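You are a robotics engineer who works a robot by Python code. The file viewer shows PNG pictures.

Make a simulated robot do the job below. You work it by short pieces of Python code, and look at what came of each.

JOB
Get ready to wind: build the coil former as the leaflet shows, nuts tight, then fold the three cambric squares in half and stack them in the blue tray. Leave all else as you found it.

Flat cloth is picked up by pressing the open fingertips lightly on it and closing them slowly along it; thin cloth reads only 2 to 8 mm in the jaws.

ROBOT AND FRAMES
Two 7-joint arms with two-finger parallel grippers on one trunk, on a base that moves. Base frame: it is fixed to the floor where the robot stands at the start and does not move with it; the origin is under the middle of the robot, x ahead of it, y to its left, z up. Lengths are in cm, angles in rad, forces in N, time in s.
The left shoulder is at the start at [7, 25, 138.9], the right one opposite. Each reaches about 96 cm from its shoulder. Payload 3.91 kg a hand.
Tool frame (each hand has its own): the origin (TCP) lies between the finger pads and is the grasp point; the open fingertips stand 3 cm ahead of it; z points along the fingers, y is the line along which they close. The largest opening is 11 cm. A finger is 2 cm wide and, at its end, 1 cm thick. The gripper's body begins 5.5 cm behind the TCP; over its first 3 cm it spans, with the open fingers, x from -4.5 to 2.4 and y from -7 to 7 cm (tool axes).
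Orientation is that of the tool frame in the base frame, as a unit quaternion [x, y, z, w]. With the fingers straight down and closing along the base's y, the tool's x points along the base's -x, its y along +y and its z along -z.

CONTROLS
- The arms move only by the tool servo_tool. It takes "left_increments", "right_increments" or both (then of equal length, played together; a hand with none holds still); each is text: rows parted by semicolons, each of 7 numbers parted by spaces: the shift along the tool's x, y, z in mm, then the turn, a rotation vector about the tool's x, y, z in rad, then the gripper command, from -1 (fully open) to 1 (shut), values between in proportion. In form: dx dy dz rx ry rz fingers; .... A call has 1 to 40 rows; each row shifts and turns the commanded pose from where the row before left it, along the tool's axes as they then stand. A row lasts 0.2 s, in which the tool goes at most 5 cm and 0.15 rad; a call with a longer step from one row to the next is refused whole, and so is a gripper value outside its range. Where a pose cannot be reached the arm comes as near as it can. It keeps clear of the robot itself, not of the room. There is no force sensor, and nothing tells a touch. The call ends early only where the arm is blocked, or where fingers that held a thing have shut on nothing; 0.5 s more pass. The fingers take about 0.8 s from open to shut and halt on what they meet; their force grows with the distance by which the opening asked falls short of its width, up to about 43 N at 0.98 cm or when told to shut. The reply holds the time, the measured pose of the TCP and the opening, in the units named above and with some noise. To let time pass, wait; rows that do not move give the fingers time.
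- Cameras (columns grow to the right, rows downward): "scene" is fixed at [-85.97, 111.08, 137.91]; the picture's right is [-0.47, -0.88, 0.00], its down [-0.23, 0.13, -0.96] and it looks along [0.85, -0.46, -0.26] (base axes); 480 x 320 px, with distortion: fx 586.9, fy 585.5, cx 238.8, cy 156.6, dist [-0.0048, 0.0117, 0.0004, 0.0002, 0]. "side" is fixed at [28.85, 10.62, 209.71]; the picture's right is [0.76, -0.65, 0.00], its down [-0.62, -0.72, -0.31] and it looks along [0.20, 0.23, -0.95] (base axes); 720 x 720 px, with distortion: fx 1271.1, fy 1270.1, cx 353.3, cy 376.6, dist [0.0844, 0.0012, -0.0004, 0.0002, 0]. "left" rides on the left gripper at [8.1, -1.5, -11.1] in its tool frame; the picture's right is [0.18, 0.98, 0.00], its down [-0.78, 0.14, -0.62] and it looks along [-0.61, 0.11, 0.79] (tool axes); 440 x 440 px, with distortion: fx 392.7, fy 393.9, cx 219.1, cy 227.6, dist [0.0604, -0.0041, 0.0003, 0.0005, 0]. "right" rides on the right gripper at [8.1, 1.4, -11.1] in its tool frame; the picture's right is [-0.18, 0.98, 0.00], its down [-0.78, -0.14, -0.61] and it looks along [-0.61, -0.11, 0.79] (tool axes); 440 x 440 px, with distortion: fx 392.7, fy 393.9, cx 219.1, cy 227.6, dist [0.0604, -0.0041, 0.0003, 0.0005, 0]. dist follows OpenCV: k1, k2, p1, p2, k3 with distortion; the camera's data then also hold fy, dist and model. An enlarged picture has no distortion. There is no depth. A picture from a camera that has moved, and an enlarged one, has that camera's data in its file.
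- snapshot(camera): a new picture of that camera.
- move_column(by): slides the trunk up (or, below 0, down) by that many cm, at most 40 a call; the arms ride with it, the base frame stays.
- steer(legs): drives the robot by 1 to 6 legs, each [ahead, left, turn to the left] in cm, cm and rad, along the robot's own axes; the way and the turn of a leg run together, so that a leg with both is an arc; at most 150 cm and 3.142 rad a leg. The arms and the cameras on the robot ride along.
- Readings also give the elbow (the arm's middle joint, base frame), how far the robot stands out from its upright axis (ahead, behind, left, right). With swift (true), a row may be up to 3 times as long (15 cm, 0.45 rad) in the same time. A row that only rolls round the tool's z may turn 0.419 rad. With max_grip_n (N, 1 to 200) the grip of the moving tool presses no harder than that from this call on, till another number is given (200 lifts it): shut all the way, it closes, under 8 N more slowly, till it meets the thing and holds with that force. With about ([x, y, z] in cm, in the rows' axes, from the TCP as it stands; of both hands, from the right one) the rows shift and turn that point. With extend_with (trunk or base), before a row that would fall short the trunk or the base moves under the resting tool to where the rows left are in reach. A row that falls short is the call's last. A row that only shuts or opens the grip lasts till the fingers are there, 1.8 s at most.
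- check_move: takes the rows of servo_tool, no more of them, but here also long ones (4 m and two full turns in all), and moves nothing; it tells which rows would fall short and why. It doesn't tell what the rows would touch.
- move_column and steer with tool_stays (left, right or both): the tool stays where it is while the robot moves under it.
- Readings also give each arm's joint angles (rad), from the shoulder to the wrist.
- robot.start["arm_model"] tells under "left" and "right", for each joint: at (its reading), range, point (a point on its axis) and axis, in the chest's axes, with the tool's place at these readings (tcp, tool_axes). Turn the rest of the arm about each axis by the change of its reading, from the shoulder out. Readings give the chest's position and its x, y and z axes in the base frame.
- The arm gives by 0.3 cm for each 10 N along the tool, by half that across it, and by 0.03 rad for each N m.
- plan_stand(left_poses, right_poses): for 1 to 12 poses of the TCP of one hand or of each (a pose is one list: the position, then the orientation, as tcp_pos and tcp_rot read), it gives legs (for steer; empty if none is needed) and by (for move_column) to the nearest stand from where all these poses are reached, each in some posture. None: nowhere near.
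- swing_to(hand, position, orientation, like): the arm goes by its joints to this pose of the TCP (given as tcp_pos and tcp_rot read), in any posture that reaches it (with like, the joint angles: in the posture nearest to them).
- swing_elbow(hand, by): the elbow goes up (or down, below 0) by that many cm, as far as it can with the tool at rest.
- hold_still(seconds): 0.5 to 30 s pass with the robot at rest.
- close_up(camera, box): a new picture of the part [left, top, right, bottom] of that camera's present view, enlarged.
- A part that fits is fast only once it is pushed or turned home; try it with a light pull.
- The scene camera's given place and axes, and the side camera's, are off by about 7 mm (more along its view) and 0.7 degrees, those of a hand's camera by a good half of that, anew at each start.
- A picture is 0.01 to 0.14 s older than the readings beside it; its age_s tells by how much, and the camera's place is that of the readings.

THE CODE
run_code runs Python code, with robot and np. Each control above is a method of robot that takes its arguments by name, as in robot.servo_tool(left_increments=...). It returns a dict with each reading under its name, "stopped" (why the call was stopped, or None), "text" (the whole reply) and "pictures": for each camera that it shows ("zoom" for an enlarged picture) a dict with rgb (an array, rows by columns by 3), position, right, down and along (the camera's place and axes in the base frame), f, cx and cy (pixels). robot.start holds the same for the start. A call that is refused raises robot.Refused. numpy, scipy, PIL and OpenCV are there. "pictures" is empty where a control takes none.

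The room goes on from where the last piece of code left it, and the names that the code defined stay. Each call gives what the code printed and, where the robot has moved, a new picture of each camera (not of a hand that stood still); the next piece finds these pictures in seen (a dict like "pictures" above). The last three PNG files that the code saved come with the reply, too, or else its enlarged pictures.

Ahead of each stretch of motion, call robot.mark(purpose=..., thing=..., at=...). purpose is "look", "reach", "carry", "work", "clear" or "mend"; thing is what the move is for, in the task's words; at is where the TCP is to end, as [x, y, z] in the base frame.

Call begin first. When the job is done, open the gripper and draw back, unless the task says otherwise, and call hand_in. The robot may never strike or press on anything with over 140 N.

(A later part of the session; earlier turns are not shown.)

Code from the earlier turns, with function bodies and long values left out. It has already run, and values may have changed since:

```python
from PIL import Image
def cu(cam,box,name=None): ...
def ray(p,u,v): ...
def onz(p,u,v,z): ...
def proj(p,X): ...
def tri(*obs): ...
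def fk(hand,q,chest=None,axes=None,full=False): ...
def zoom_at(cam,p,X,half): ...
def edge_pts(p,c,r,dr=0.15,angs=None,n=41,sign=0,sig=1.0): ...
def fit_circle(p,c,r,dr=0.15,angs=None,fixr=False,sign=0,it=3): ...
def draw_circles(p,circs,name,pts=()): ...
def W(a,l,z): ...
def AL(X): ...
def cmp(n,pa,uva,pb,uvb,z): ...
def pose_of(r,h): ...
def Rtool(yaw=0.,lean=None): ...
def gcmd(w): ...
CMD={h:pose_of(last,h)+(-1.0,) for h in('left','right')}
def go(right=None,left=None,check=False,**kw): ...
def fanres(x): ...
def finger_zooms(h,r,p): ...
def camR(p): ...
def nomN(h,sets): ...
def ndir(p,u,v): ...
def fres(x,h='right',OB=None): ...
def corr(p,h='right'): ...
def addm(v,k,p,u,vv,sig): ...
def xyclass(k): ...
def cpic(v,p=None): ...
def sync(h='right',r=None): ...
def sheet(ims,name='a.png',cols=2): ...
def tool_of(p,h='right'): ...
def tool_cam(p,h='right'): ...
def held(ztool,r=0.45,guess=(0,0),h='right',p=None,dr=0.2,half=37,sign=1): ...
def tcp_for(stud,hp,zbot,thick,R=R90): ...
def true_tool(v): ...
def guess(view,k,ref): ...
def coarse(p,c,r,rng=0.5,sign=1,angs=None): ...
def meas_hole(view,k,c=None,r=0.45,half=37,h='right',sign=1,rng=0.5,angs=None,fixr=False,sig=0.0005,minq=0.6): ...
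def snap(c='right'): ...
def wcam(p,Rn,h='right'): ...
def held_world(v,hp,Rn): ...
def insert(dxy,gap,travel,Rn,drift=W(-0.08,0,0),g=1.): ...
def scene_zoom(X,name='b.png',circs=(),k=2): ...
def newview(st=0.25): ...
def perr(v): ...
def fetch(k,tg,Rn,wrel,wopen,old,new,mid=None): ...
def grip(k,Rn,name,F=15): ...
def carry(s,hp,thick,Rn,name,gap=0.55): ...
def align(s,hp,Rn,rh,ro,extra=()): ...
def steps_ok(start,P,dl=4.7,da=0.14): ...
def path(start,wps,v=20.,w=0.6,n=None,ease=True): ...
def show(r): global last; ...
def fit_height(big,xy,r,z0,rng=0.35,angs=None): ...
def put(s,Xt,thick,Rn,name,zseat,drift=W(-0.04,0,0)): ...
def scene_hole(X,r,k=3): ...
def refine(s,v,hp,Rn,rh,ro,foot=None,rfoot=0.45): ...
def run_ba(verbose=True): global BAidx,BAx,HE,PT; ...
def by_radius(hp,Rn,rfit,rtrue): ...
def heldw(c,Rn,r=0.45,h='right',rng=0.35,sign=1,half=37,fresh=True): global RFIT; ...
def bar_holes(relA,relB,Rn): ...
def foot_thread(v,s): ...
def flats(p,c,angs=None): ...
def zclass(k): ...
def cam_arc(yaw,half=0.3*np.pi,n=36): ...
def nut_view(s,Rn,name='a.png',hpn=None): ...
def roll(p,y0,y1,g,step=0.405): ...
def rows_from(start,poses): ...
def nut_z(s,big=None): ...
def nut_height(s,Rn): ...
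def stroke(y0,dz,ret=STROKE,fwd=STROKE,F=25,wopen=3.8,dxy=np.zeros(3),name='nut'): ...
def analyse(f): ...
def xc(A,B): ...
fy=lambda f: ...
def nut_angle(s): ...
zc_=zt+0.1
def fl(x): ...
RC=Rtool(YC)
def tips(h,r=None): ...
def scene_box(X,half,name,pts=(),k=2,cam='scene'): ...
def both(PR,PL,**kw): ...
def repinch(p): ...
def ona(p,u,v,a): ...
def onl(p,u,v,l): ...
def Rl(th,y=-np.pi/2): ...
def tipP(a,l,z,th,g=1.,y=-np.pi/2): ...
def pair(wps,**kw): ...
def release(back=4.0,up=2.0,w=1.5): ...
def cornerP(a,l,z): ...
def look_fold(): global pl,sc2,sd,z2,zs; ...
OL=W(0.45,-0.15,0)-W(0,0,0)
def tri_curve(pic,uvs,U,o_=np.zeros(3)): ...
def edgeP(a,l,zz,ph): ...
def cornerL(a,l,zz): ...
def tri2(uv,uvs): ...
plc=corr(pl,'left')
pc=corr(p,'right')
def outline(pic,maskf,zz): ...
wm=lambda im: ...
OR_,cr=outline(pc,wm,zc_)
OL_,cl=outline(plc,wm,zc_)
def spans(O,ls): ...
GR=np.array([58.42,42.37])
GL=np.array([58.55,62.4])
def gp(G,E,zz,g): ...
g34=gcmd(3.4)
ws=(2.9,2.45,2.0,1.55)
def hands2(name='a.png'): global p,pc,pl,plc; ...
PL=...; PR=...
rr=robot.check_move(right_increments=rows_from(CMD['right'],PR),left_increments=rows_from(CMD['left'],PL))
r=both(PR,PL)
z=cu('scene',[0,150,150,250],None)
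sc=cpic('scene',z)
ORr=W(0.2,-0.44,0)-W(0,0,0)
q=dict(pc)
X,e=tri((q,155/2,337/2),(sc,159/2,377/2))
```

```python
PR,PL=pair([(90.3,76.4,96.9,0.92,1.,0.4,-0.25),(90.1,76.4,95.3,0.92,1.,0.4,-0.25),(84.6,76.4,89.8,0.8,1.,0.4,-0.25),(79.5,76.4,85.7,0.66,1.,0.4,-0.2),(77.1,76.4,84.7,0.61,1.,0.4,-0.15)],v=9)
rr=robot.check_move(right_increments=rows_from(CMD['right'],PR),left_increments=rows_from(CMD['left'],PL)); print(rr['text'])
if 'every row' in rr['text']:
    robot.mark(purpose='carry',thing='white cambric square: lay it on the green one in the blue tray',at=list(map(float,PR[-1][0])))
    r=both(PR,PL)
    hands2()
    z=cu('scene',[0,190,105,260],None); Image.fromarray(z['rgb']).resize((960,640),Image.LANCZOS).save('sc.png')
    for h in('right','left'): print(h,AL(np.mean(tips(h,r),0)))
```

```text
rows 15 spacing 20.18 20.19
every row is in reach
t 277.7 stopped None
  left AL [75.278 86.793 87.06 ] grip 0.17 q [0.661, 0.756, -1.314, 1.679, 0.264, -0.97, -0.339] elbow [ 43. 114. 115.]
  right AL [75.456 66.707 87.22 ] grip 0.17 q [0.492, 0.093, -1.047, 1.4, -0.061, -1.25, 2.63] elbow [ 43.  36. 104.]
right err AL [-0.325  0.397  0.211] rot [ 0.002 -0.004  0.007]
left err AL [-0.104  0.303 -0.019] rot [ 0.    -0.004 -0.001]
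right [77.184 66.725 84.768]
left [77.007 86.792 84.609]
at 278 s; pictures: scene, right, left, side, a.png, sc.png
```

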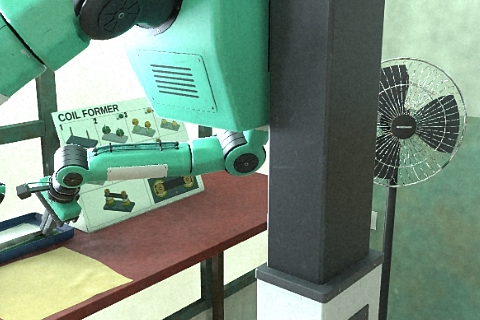

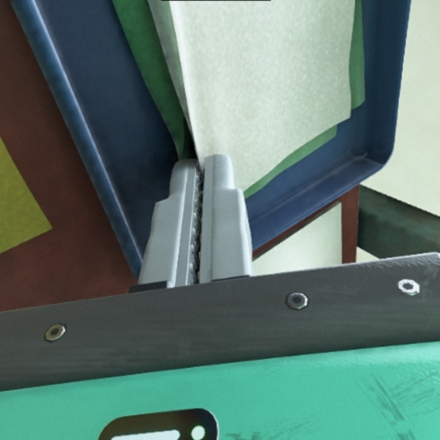

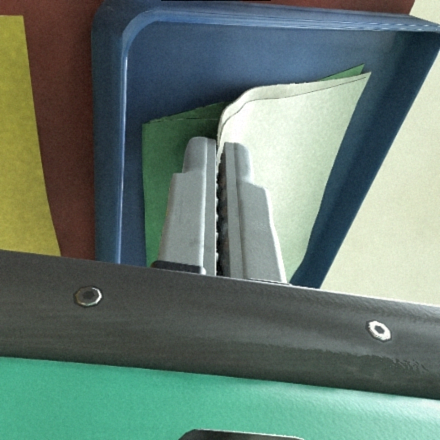

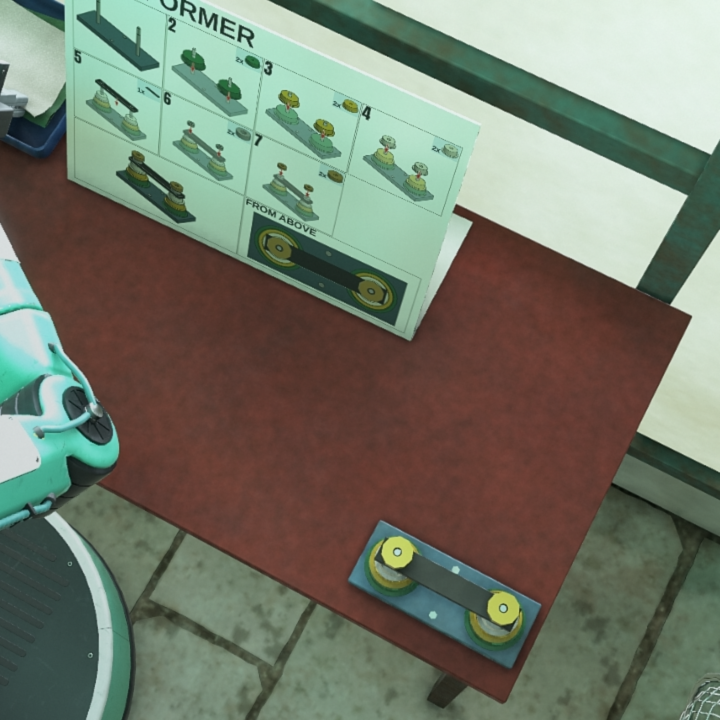

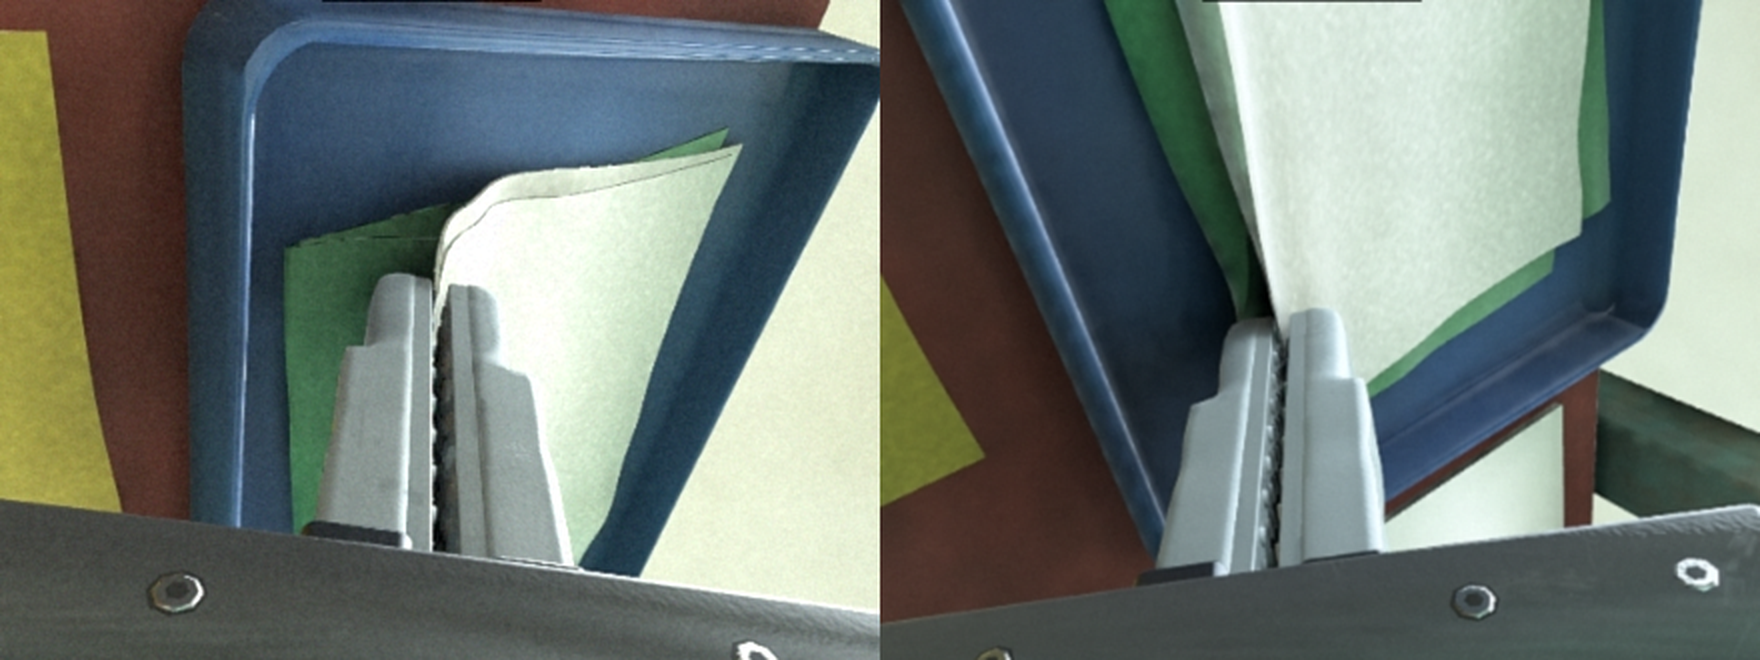

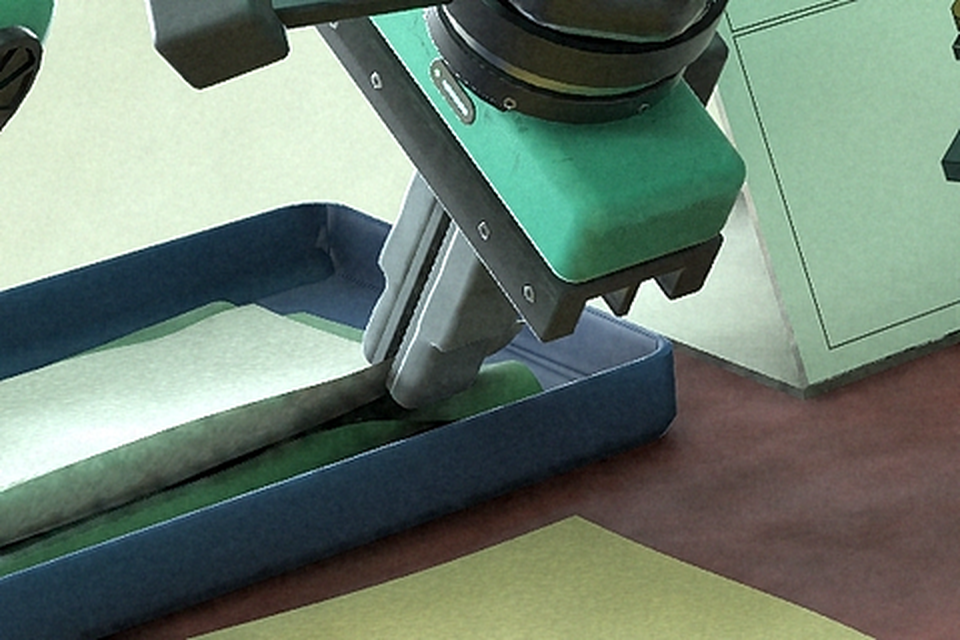

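```python
PR,PL=release()
robot.mark(purpose='clear',thing='white cambric square',at=list(map(float,PR[-1][0])))
r=go(right=PR,left=PL)
hands2()
z=cu('scene',[0,190,105,260],None); Image.fromarray(z['rgb']).resize((960,640),Image.LANCZOS).save('sc.png')
```

```text
t 279.5 stopped None
  left AL [72.99  86.881 92.31 ] grip 1.47 q [0.681, 0.834, -1.295, 1.861, 0.302, -1.082, -0.333] elbow [ 42. 117. 117.]
  right AL [73.2   66.632 92.47 ] grip 1.5 q [0.49, 0.124, -1.042, 1.583, -0.042, -1.405, 2.615] elbow [ 43.  35. 104.]
right err AL [-0.29   0.322  0.182] rot [ 0.001 -0.002  0.007]
left err AL [-0.1    0.391 -0.048] rot [ 0.    -0.004 -0.001]
at 280 s; pictures: scene, right, left, side, a.png, sc.png
```

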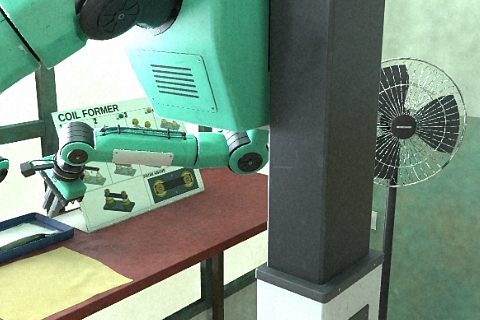

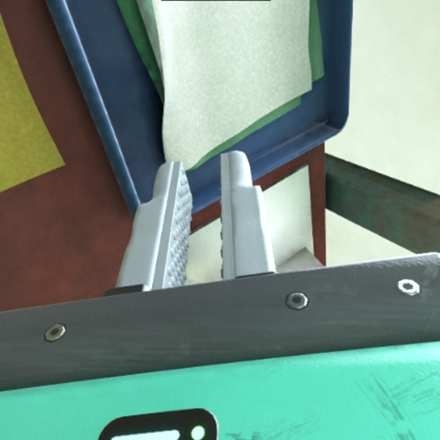

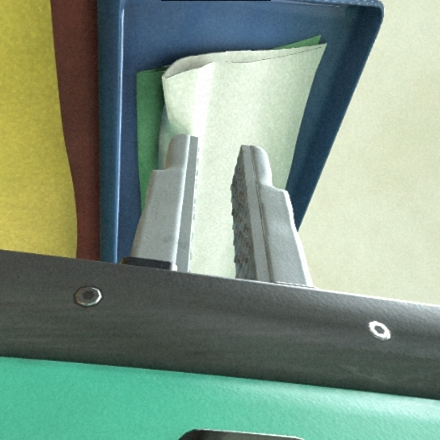

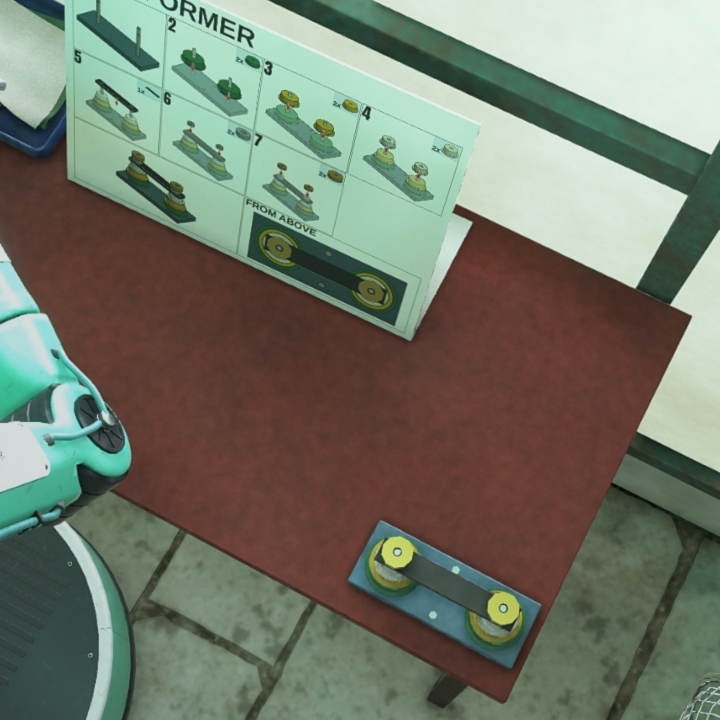

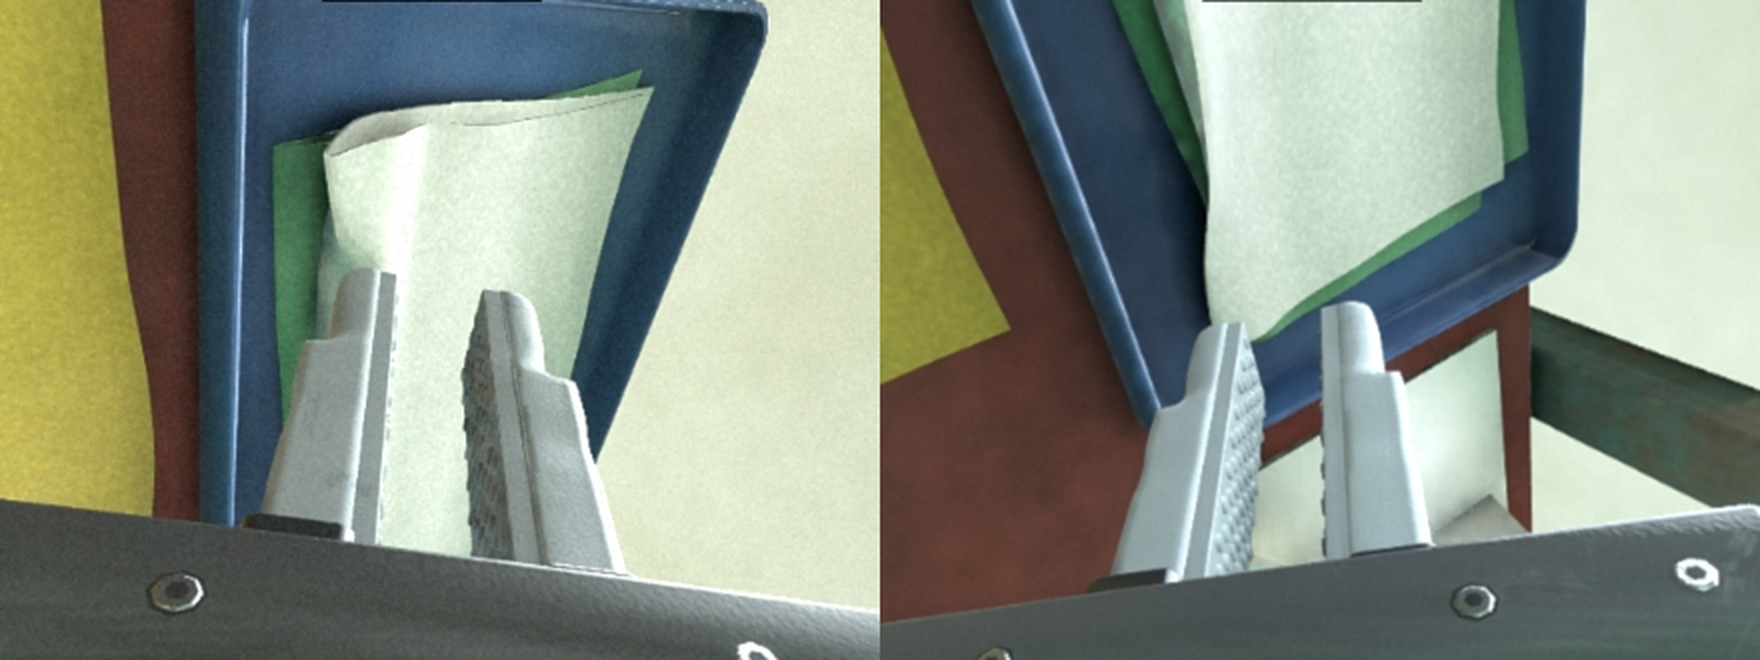

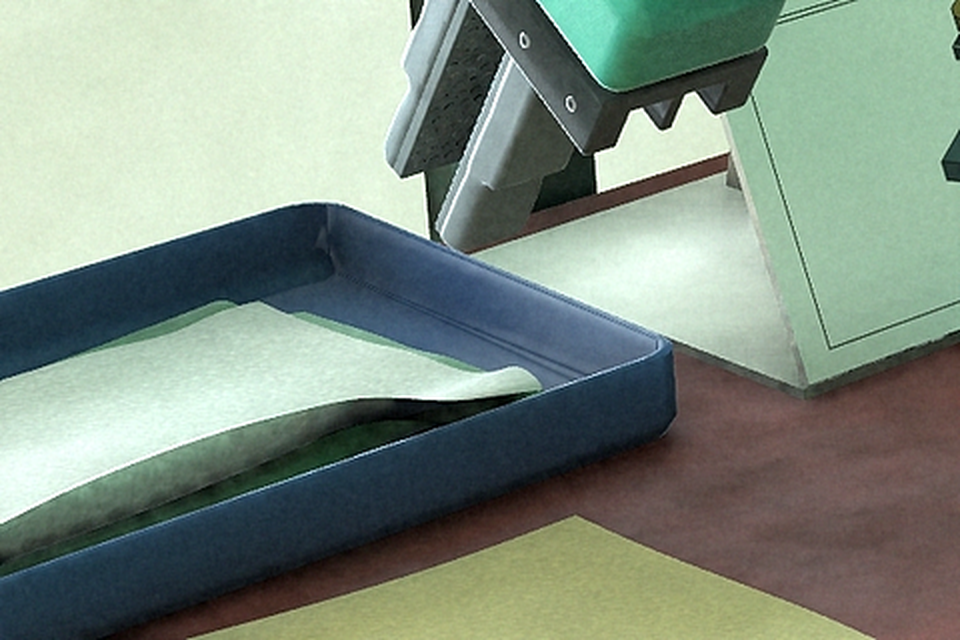

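```python
TR=(W(58.7,68.6,97.2),RC,g34); TL=(W(58.7,89.2,97.2),RC,g34)
PR=path(CMD['right'],[TR],v=18); PL=path(CMD['left'],[TL],v=18,n=len(PR))
rr=robot.check_move(right_increments=rows_from(CMD['right'],PR+[(W(58.6,68.6,85.2),RC,g34)]),left_increments=rows_from(CMD['left'],PL+[(W(58.6,88.8,85.2),RC,g34)])); print(rr['text'])
if 'every row' in rr['text']:
    robot.mark(purpose='reach',thing='yellow cambric square',at=list(map(float,TR[0])))
    r=both(PR,PL)
    hands2()
```

```text
every row is in reach
t 281.4 stopped None
  left AL [58.524 89.544 97.14 ] grip 3.33 q [0.757, 1.005, -1.286, 2.112, 0.99, -1.429, -0.499] elbow [ 40. 121. 123.]
  right AL [58.349 68.866 97.31 ] grip 3.29 q [0.393, 0.0, -0.915, 1.787, 0.339, -2.005, 2.604] elbow [ 39.  40. 102.]
right err AL [-0.351  0.266  0.11 ] rot [ 0.001 -0.002  0.008]
left err AL [-0.176  0.344 -0.06 ] rot [-0.001 -0.003  0.   ]
at 281 s; pictures: scene, right, left, side, a.png
```

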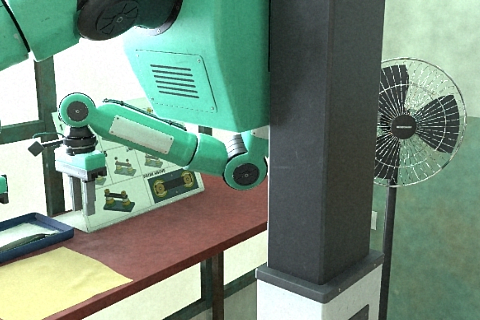

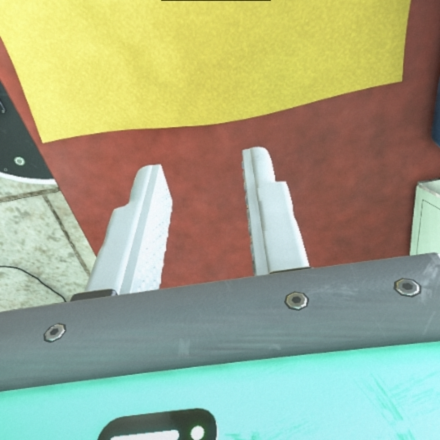

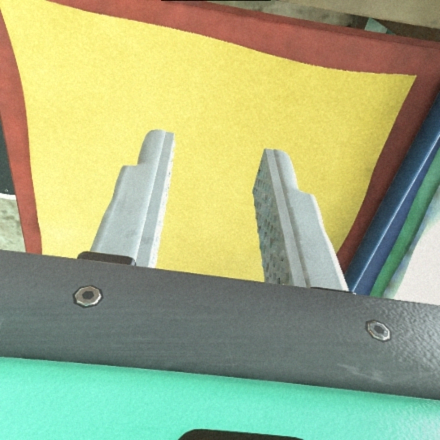

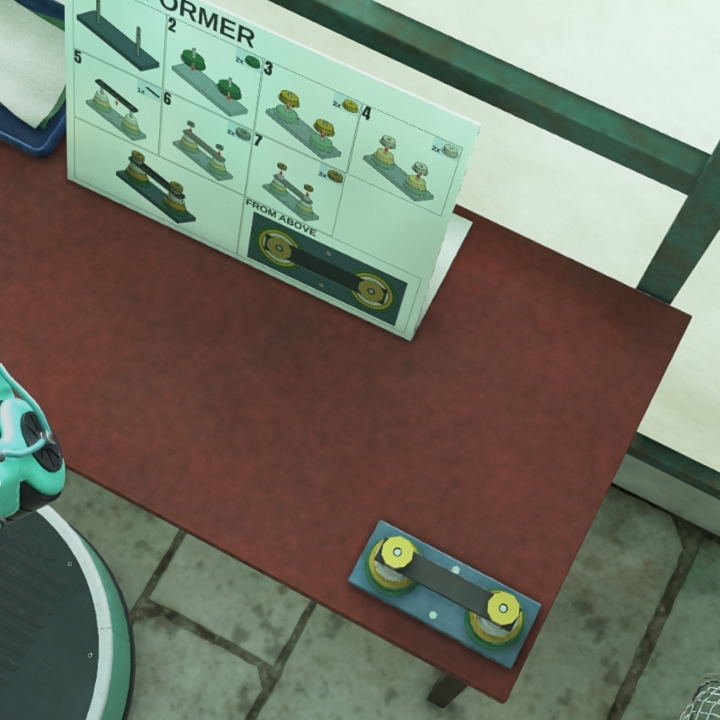

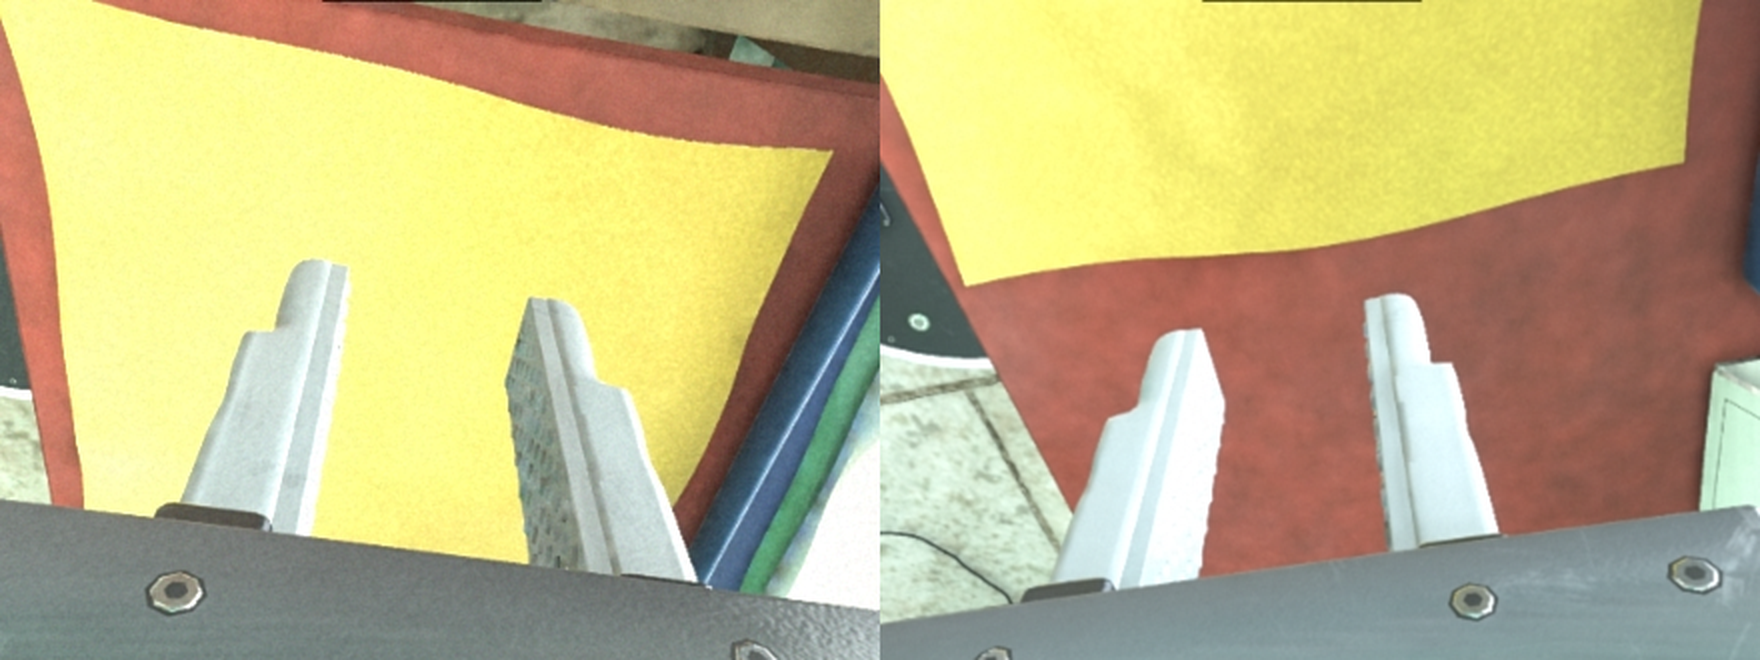

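```python
ym=lambda im:(im[...,1]>140)&(im[...,1]-im[...,2]>55)&(im[...,0]>140)
OR2,cr=outline(pc,ym,zc_); OL2,cl=outline(plc,ym,zc_)
spans(OR2,(67.7,68.7,69.7,70.7)); spans(OL2,(82.7,84.7,86.7,87.7,88.7,89.7))
for O,nm in((OR2,'R'),(OL2,'L')):
    q=O[abs(O[:,0]-58.5)<0.3]; print(nm,q[:,1].min().round(2),q[:,1].max().round(2))
print(AL(onz(pc,87/2-.25,286/2-.25,zc_)),AL(onz(pc,805/2-.25,162/2-.25,zc_)),AL(onz(plc,833/2-.25,151/2-.25,zc_)))
# same outline shape as the white square: fit the shift
from scipy.spatial import cKDTree
from scipy.optimize import least_squares
def fit(O1,O2,c0,sel):
    A=O1[sel(O1)][:,:2]; T=cKDTree(O2[:,:2])
    def f(x):
        c,s=np.cos(x[2]),np.sin(x[2]); B=(A-c0)@np.array([[c,s],[-s,c]])+c0+x[:2]; return T.query(B)[0]
    o=least_squares(f,[0,26.6,0],loss='soft_l1',f_scale=0.1,diff_step=None,x_scale=[1,1,.05]); return o.x,np.median(f(o.x))
print(fit(OR_,OR2,GR,lambda O:O[:,1]<44.5))
print(fit(OL_,OL2,GL,lambda O:(O[:,1]>62.5)&(O[:,0]>50)&(O[:,0]<71.5)|((O[:,1]>56)&(O[:,1]<62.5)&((O[:,0]<48)|((O[:,0]>69)&(O[:,0]<71.6))))))
```

```text
67.7 45.73 70.75 mid 58.24 w 25.02
68.7 45.88 70.75 mid 58.32 w 24.87
69.7 46.02 70.76 mid 58.39 w 24.74
70.7 46.16 70.79 mid 58.47 w 24.63
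82.7 46.35 71.3 mid 58.82 w 24.95
84.7 46.5 71.06 mid 58.78 w 24.56
86.7 46.47 71.03 mid 58.75 w 24.56
87.7 46.4 71.01 mid 58.71 w 24.6
88.7 46.3 70.99 mid 58.64 w 24.69
89.7 46.16 71.0 mid 58.58 w 24.83
R 66.13 73.72
L 71.56 91.24
[45.707 67.069 82.262] [70.883 66.525 82.262] [71.054 90.996 82.262]
(array([-0.096, 26.715,  0.002]), np.float64(0.027882343747923408))
(array([-0.045, 26.807, -0.   ]), np.float64(0.028772340772111108))
at 281 s; pictures: none, as the robot has not moved
```

```python
GR=np.array([58.33,69.08]); GL=np.array([58.52,89.2])
ER=np.array([-0.28,0.32,0.10]); ELv=np.array([-0.17,0.34,-0.06])
robot.mark(purpose='reach',thing='yellow cambric square',at=list(map(float,gp(GR,ER,85.2,g34)[0])))
PR=path(CMD['right'],[gp(GR,ER,86.0,g34)],v=16); PL=path(CMD['left'],[gp(GL,ELv,86.0,g34)],v=16,n=len(PR))
r=both(PR,PL)
```

```text
t 282.8 stopped None
  left AL [58.599 89.191 86.02 ] grip 3.33 q [0.637, 0.901, -1.358, 1.883, 0.848, -1.251, -0.546] elbow [ 40. 118. 118.]
  right AL [58.352 69.091 85.97 ] grip 3.29 q [0.326, 0.03, -0.967, 1.564, 0.284, -1.717, 2.564] elbow [ 37.  39. 101.]
right err AL [-0.258  0.331  0.07 ] rot [ 0.001 -0.002  0.006]
left err AL [-0.091  0.331 -0.04 ] rot [ 0.001 -0.002  0.   ]
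at 283 s; pictures: scene, right, left, side
```

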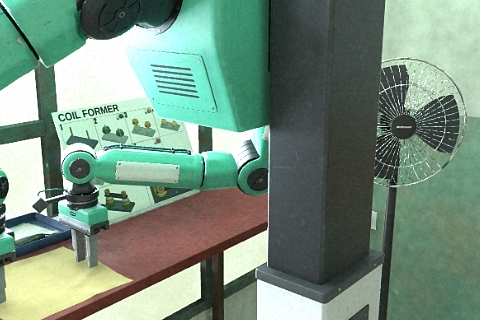

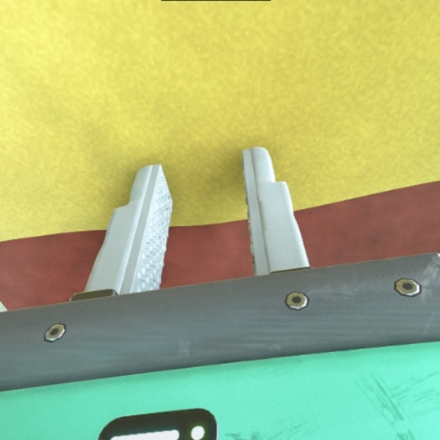

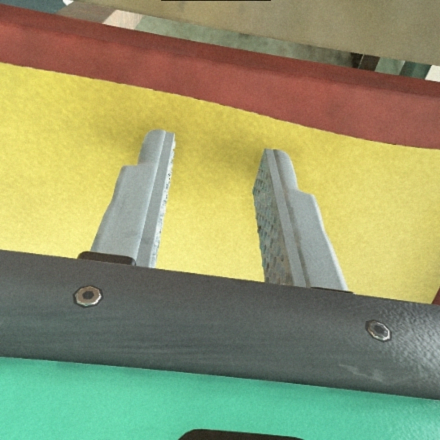

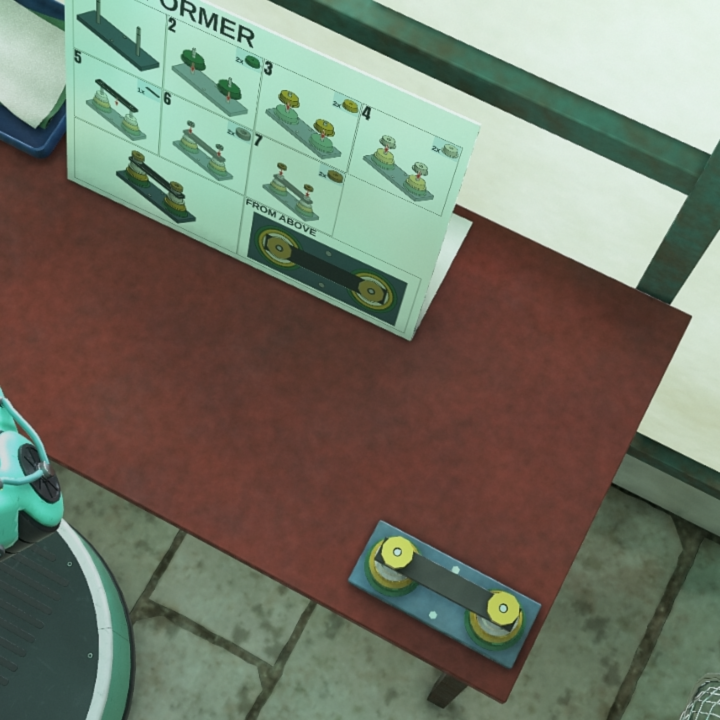

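```python
ER=np.array([-0.26,0.33,0.07]); ELv=np.array([-0.09,0.33,-0.04])
robot.mark(purpose='work',thing='yellow cambric square: pinch the middle line',at=list(map(float,gp(GR,ER,85.2,g34)[0])))
r=both([gp(GR,ER,zz,g34) for zz in (85.55,85.25,85.08)],[gp(GL,ELv,zz,g34) for zz in (85.55,85.25,85.08)])
print('deflection',r['right_tcp_pos'][2]-85.08,r['left_tcp_pos'][2]-85.08)
```

```text
t 283.7 stopped None
  left AL [58.483 89.141 85.28 ] grip 3.33 q [0.628, 0.892, -1.361, 1.866, 0.838, -1.239, -0.546] elbow [ 39. 118. 118.]
  right AL [58.291 69.072 85.35 ] grip 3.29 q [0.323, 0.03, -0.969, 1.548, 0.279, -1.702, 2.56] elbow [ 37.  39. 101.]
right err AL [-0.299  0.322  0.34 ] rot [ 0.002 -0.003  0.006]
left err AL [-0.127  0.271  0.16 ] rot [ 0.001 -0.002  0.003]
deflection 0.269999999999996 0.20000000000000284
at 284 s; pictures: scene, right, left, side
```

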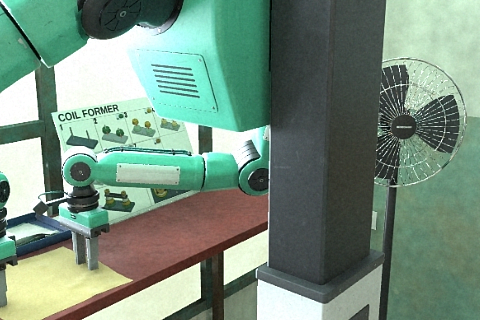

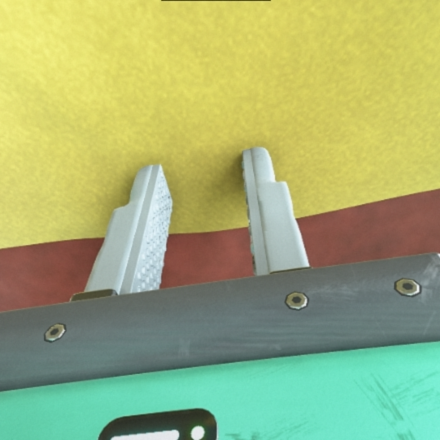

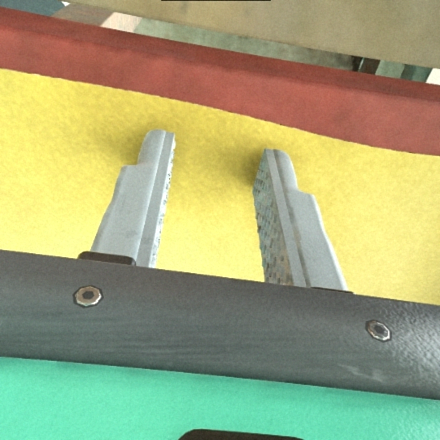

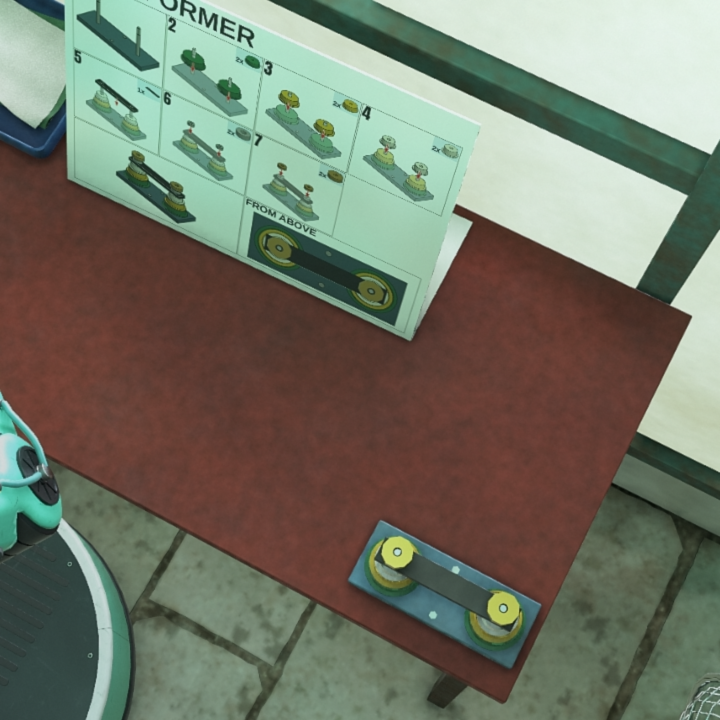

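```python
r=both([gp(GR,ER,85.18,gcmd(w)) for w in ws],[gp(GL,ELv,85.12,gcmd(w)) for w in ws],max_grip_n=30)
hands2()
```

```text
t 286.1 stopped None
  left AL [58.564 89.184 85.31 ] grip 1.4 q [0.628, 0.894, -1.36, 1.866, 0.841, -1.236, -0.548] elbow [ 39. 118. 118.]
  right AL [58.269 69.07  85.35 ] grip 1.54 q [0.321, 0.03, -0.969, 1.55, 0.278, -1.702, 2.56] elbow [ 37.  39. 101.]
right err AL [-0.321  0.32   0.24 ] rot [ 0.001 -0.004  0.006]
left err AL [-0.046  0.314  0.15 ] rot [-0.005 -0.003  0.005]
at 286 s; pictures: scene, right, left, side, a.png
```

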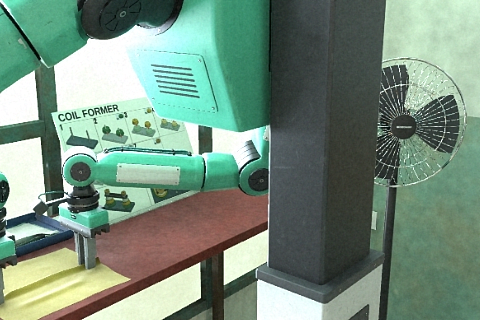

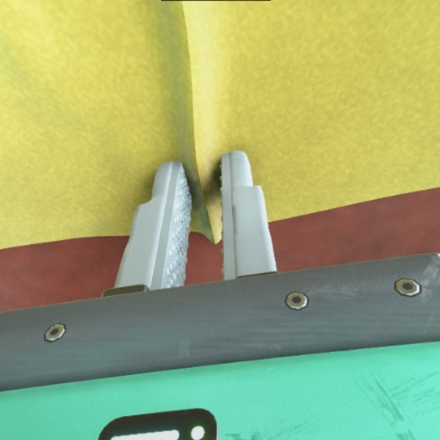

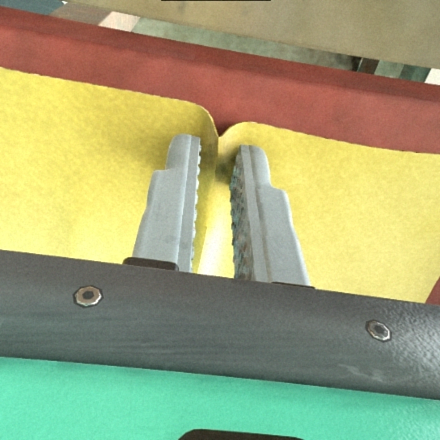

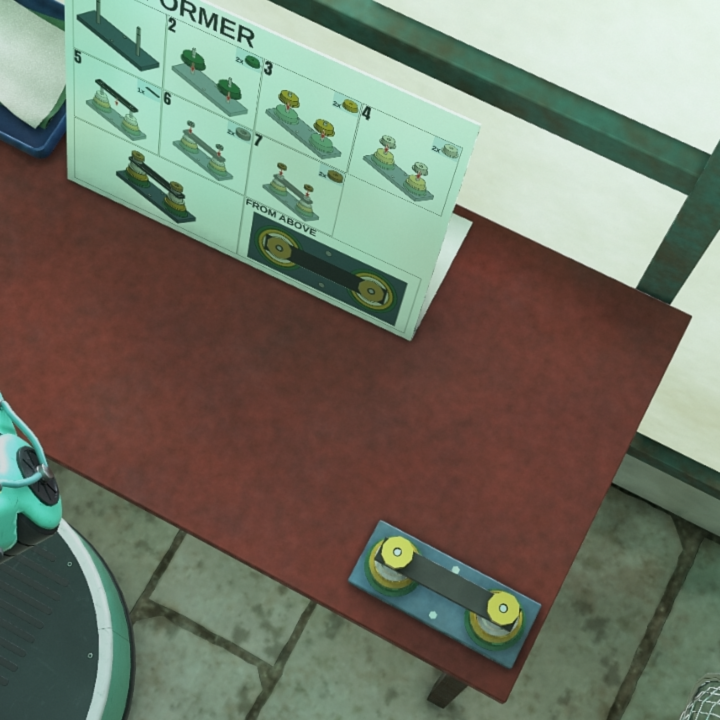

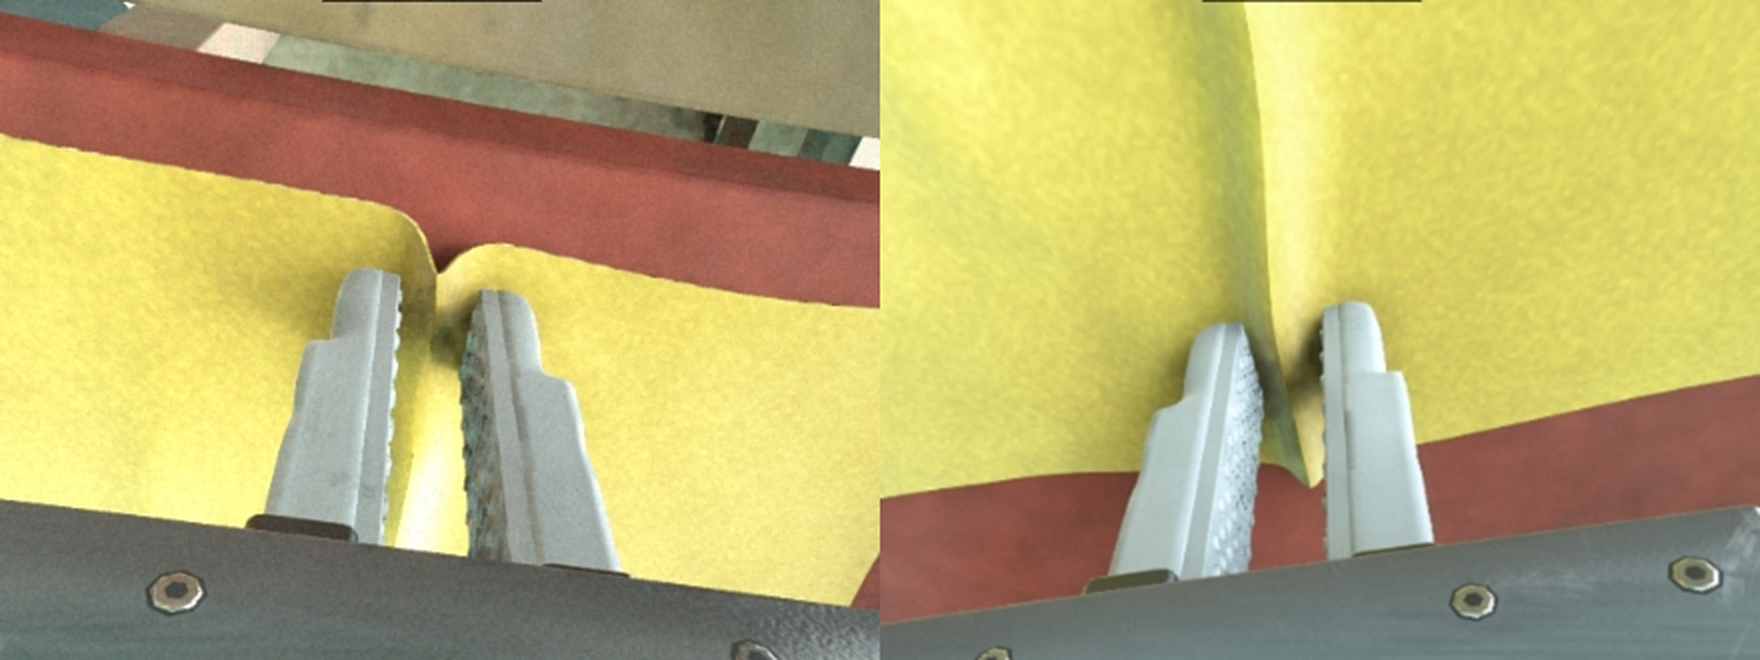

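```python
r=both([gp(GR,ER,85.21,gcmd(1.2)),gp(GR,ER,85.24,1.)],[gp(GL,ELv,85.15,gcmd(1.05)),gp(GL,ELv,85.18,1.)],max_grip_n=30)
if 0.05<r['right_grip_width']<0.9 and 0.05<r['left_grip_width']<0.9:
    robot.mark(purpose='work',thing='yellow cambric square: lift so that it folds in half',at=list(map(float,gp(GR+[1.0,-0.5],ER,100.9,1.)[0])))
    PR=path(CMD['right'],[gp(GR,ER,93,1.),gp(GR+[1.0,-0.5],ER,100.9,1.)],n=10); PL=path(CMD['left'],[gp(GL,ELv,93,1.),gp(GL+[1.0,-0.5],ELv,100.9,1.)],n=10)
    r=both(PR,PL)
hands2()
z=cu('scene',[0,180,180,300],None); Image.fromarray(z['rgb']).resize((960,640),Image.LANCZOS).save('sc.png')
```

```text
t 287.7 stopped None
  left AL [58.544 89.159 85.33 ] grip 0.21 q [0.649, 0.894, -1.384, 1.869, 0.845, -1.236, -0.534] elbow [ 40. 118. 118.]
  right AL [58.258 69.096 85.35 ] grip 0.17 q [0.321, 0.03, -0.969, 1.555, 0.274, -1.702, 2.562] elbow [ 37.  39. 101.]
right err AL [-0.332  0.346  0.18 ] rot [ 0.001 -0.009  0.005]
left err AL [-0.066  0.289  0.11 ] rot [ 0.001 -0.002  0.006]
t 290.3 stopped None
  left AL [ 59.522  88.697 100.93 ] grip 0.21 q [0.827, 0.995, -1.262, 2.145, 1.061, -1.508, -0.476] elbow [ 41. 121. 124.]
  right AL [ 59.169  68.573 100.97 ] grip 0.17 q [0.562, 0.07, -1.021, 1.827, 0.559, -2.014, 2.779] elbow [ 45.  37. 106.]
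right err AL [-0.421  0.323  0.14 ] rot [-0.    -0.007  0.005]
left err AL [-0.088  0.327 -0.01 ] rot [ 0.004 -0.002  0.006]
at 291 s; pictures: scene, right, left, side, a.png, sc.png
```

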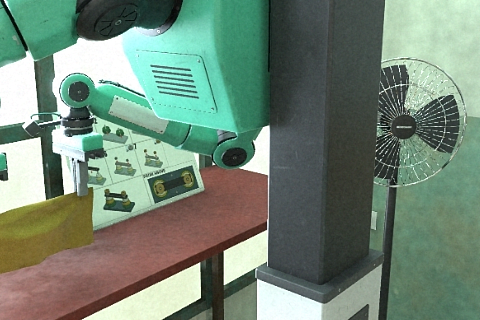

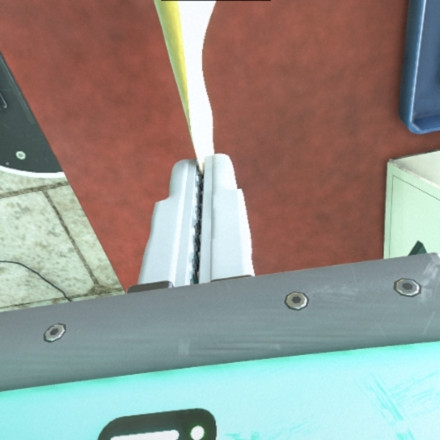

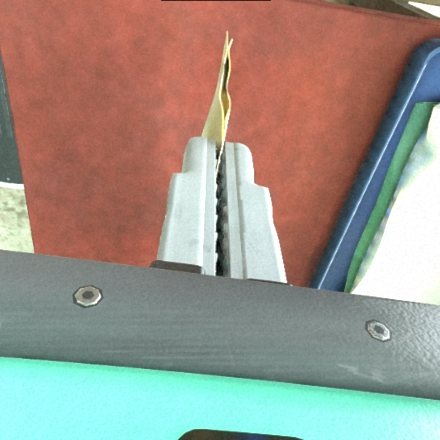

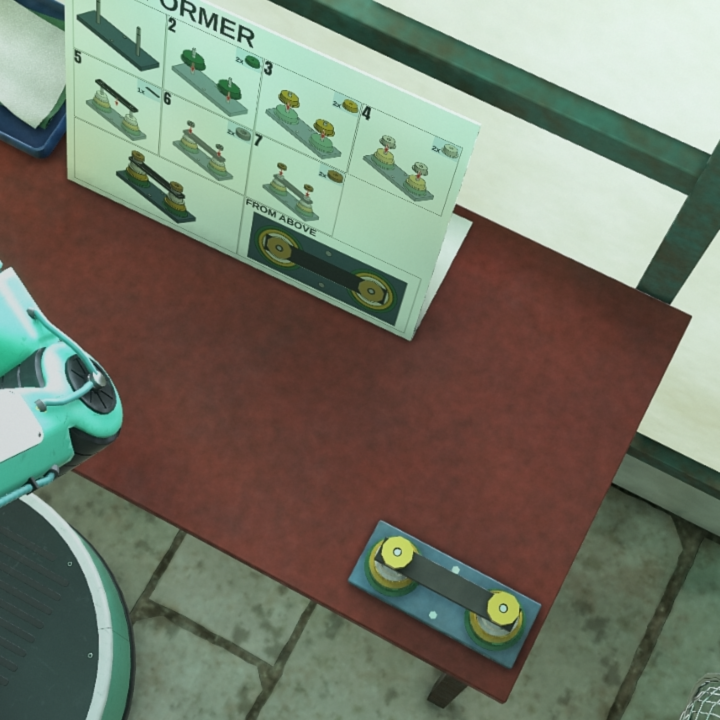

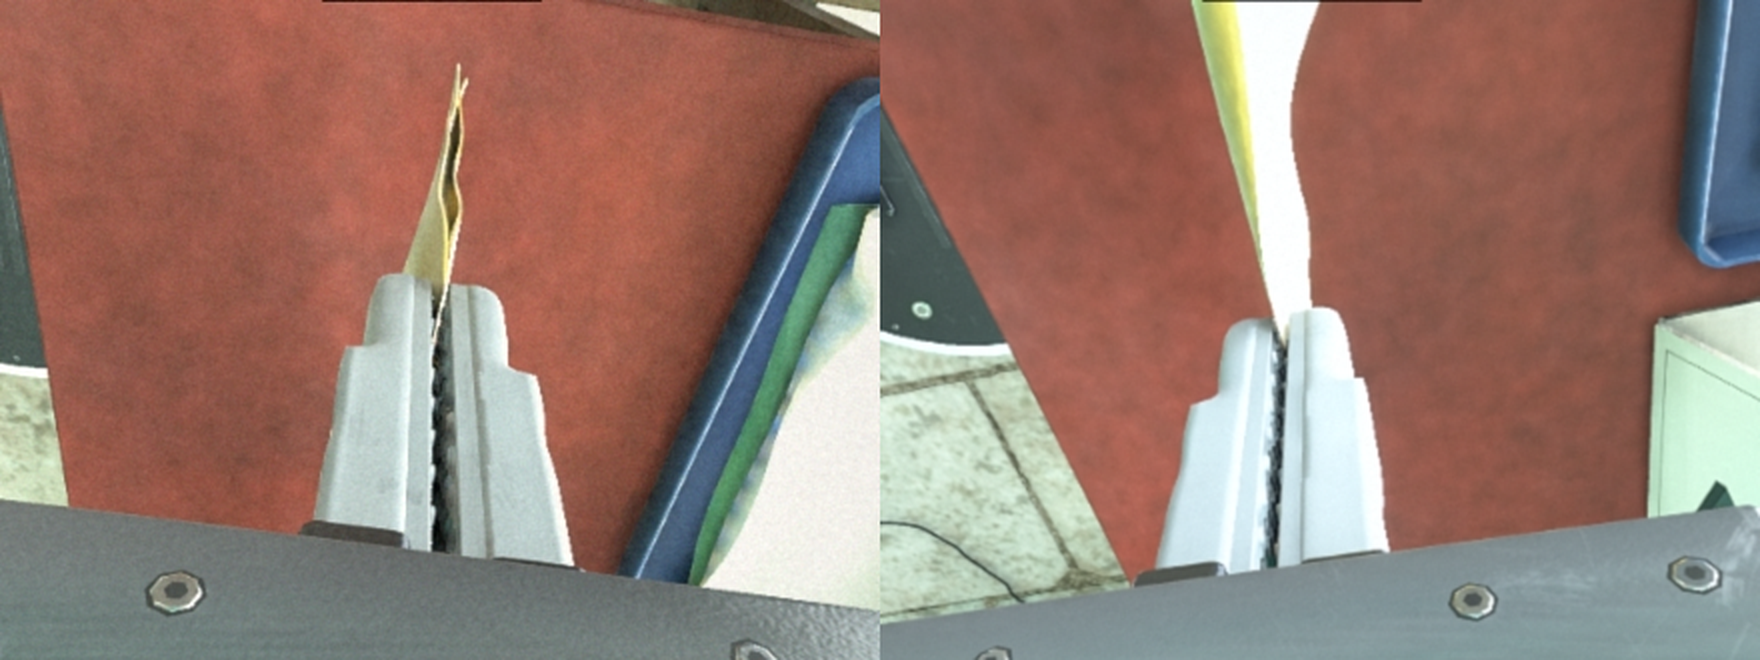

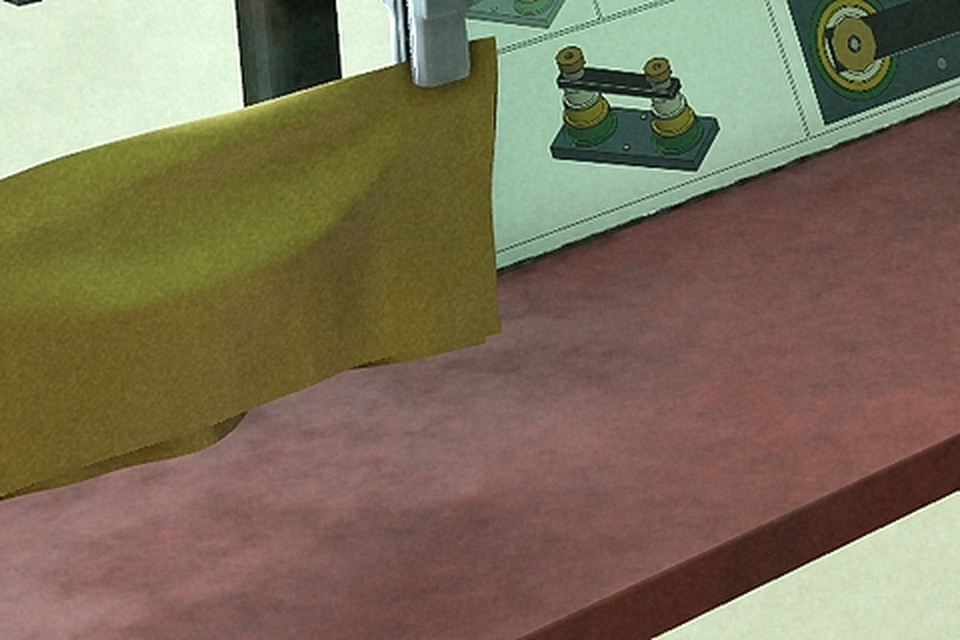

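```python
HALF=10.1
PR,PL=pair([(70,77.0,98.8,0.5,1.,0.3,-0.2),(83,76.4,98.6,0.87,1.,0.4,-0.25),(89.6,76.4,97.9,0.91,1.,0.4,-0.25)],v=16)
rr=robot.check_move(right_increments=rows_from(CMD['right'],PR),left_increments=rows_from(CMD['left'],PL)); print(rr['text'])
if 'every row' in rr['text']:
    robot.mark(purpose='carry',thing='yellow cambric square to the blue tray',at=list(map(float,PR[-1][0])))
    r=both(PR,PL)
    hands2()
    z=cu('scene',[0,150,150,250],None); Image.fromarray(z['rgb']).resize((960,640),Image.LANCZOS).save('sc.png')
```

```text
rows 14 spacing 20.12 20.21
every row is in reach
t 294.0 stopped None
  left AL [87.11  86.905 99.68 ] grip 0.21 q [0.826, 0.73, -1.241, 1.639, 0.166, -0.925, -0.346] elbow [ 47. 113. 118.]
  right AL [87.315 66.722 99.78 ] grip 0.17 q [0.733, 0.093, -1.079, 1.353, -0.122, -1.175, 2.688] elbow [ 50.  36. 110.]
right err AL [-0.317  0.422  0.289] rot [ 0.002 -0.005  0.008]
left err AL [-0.121  0.405  0.019] rot [ 0.001  0.001 -0.003]
at 296 s; pictures: scene, right, left, side, a.png, sc.png
```

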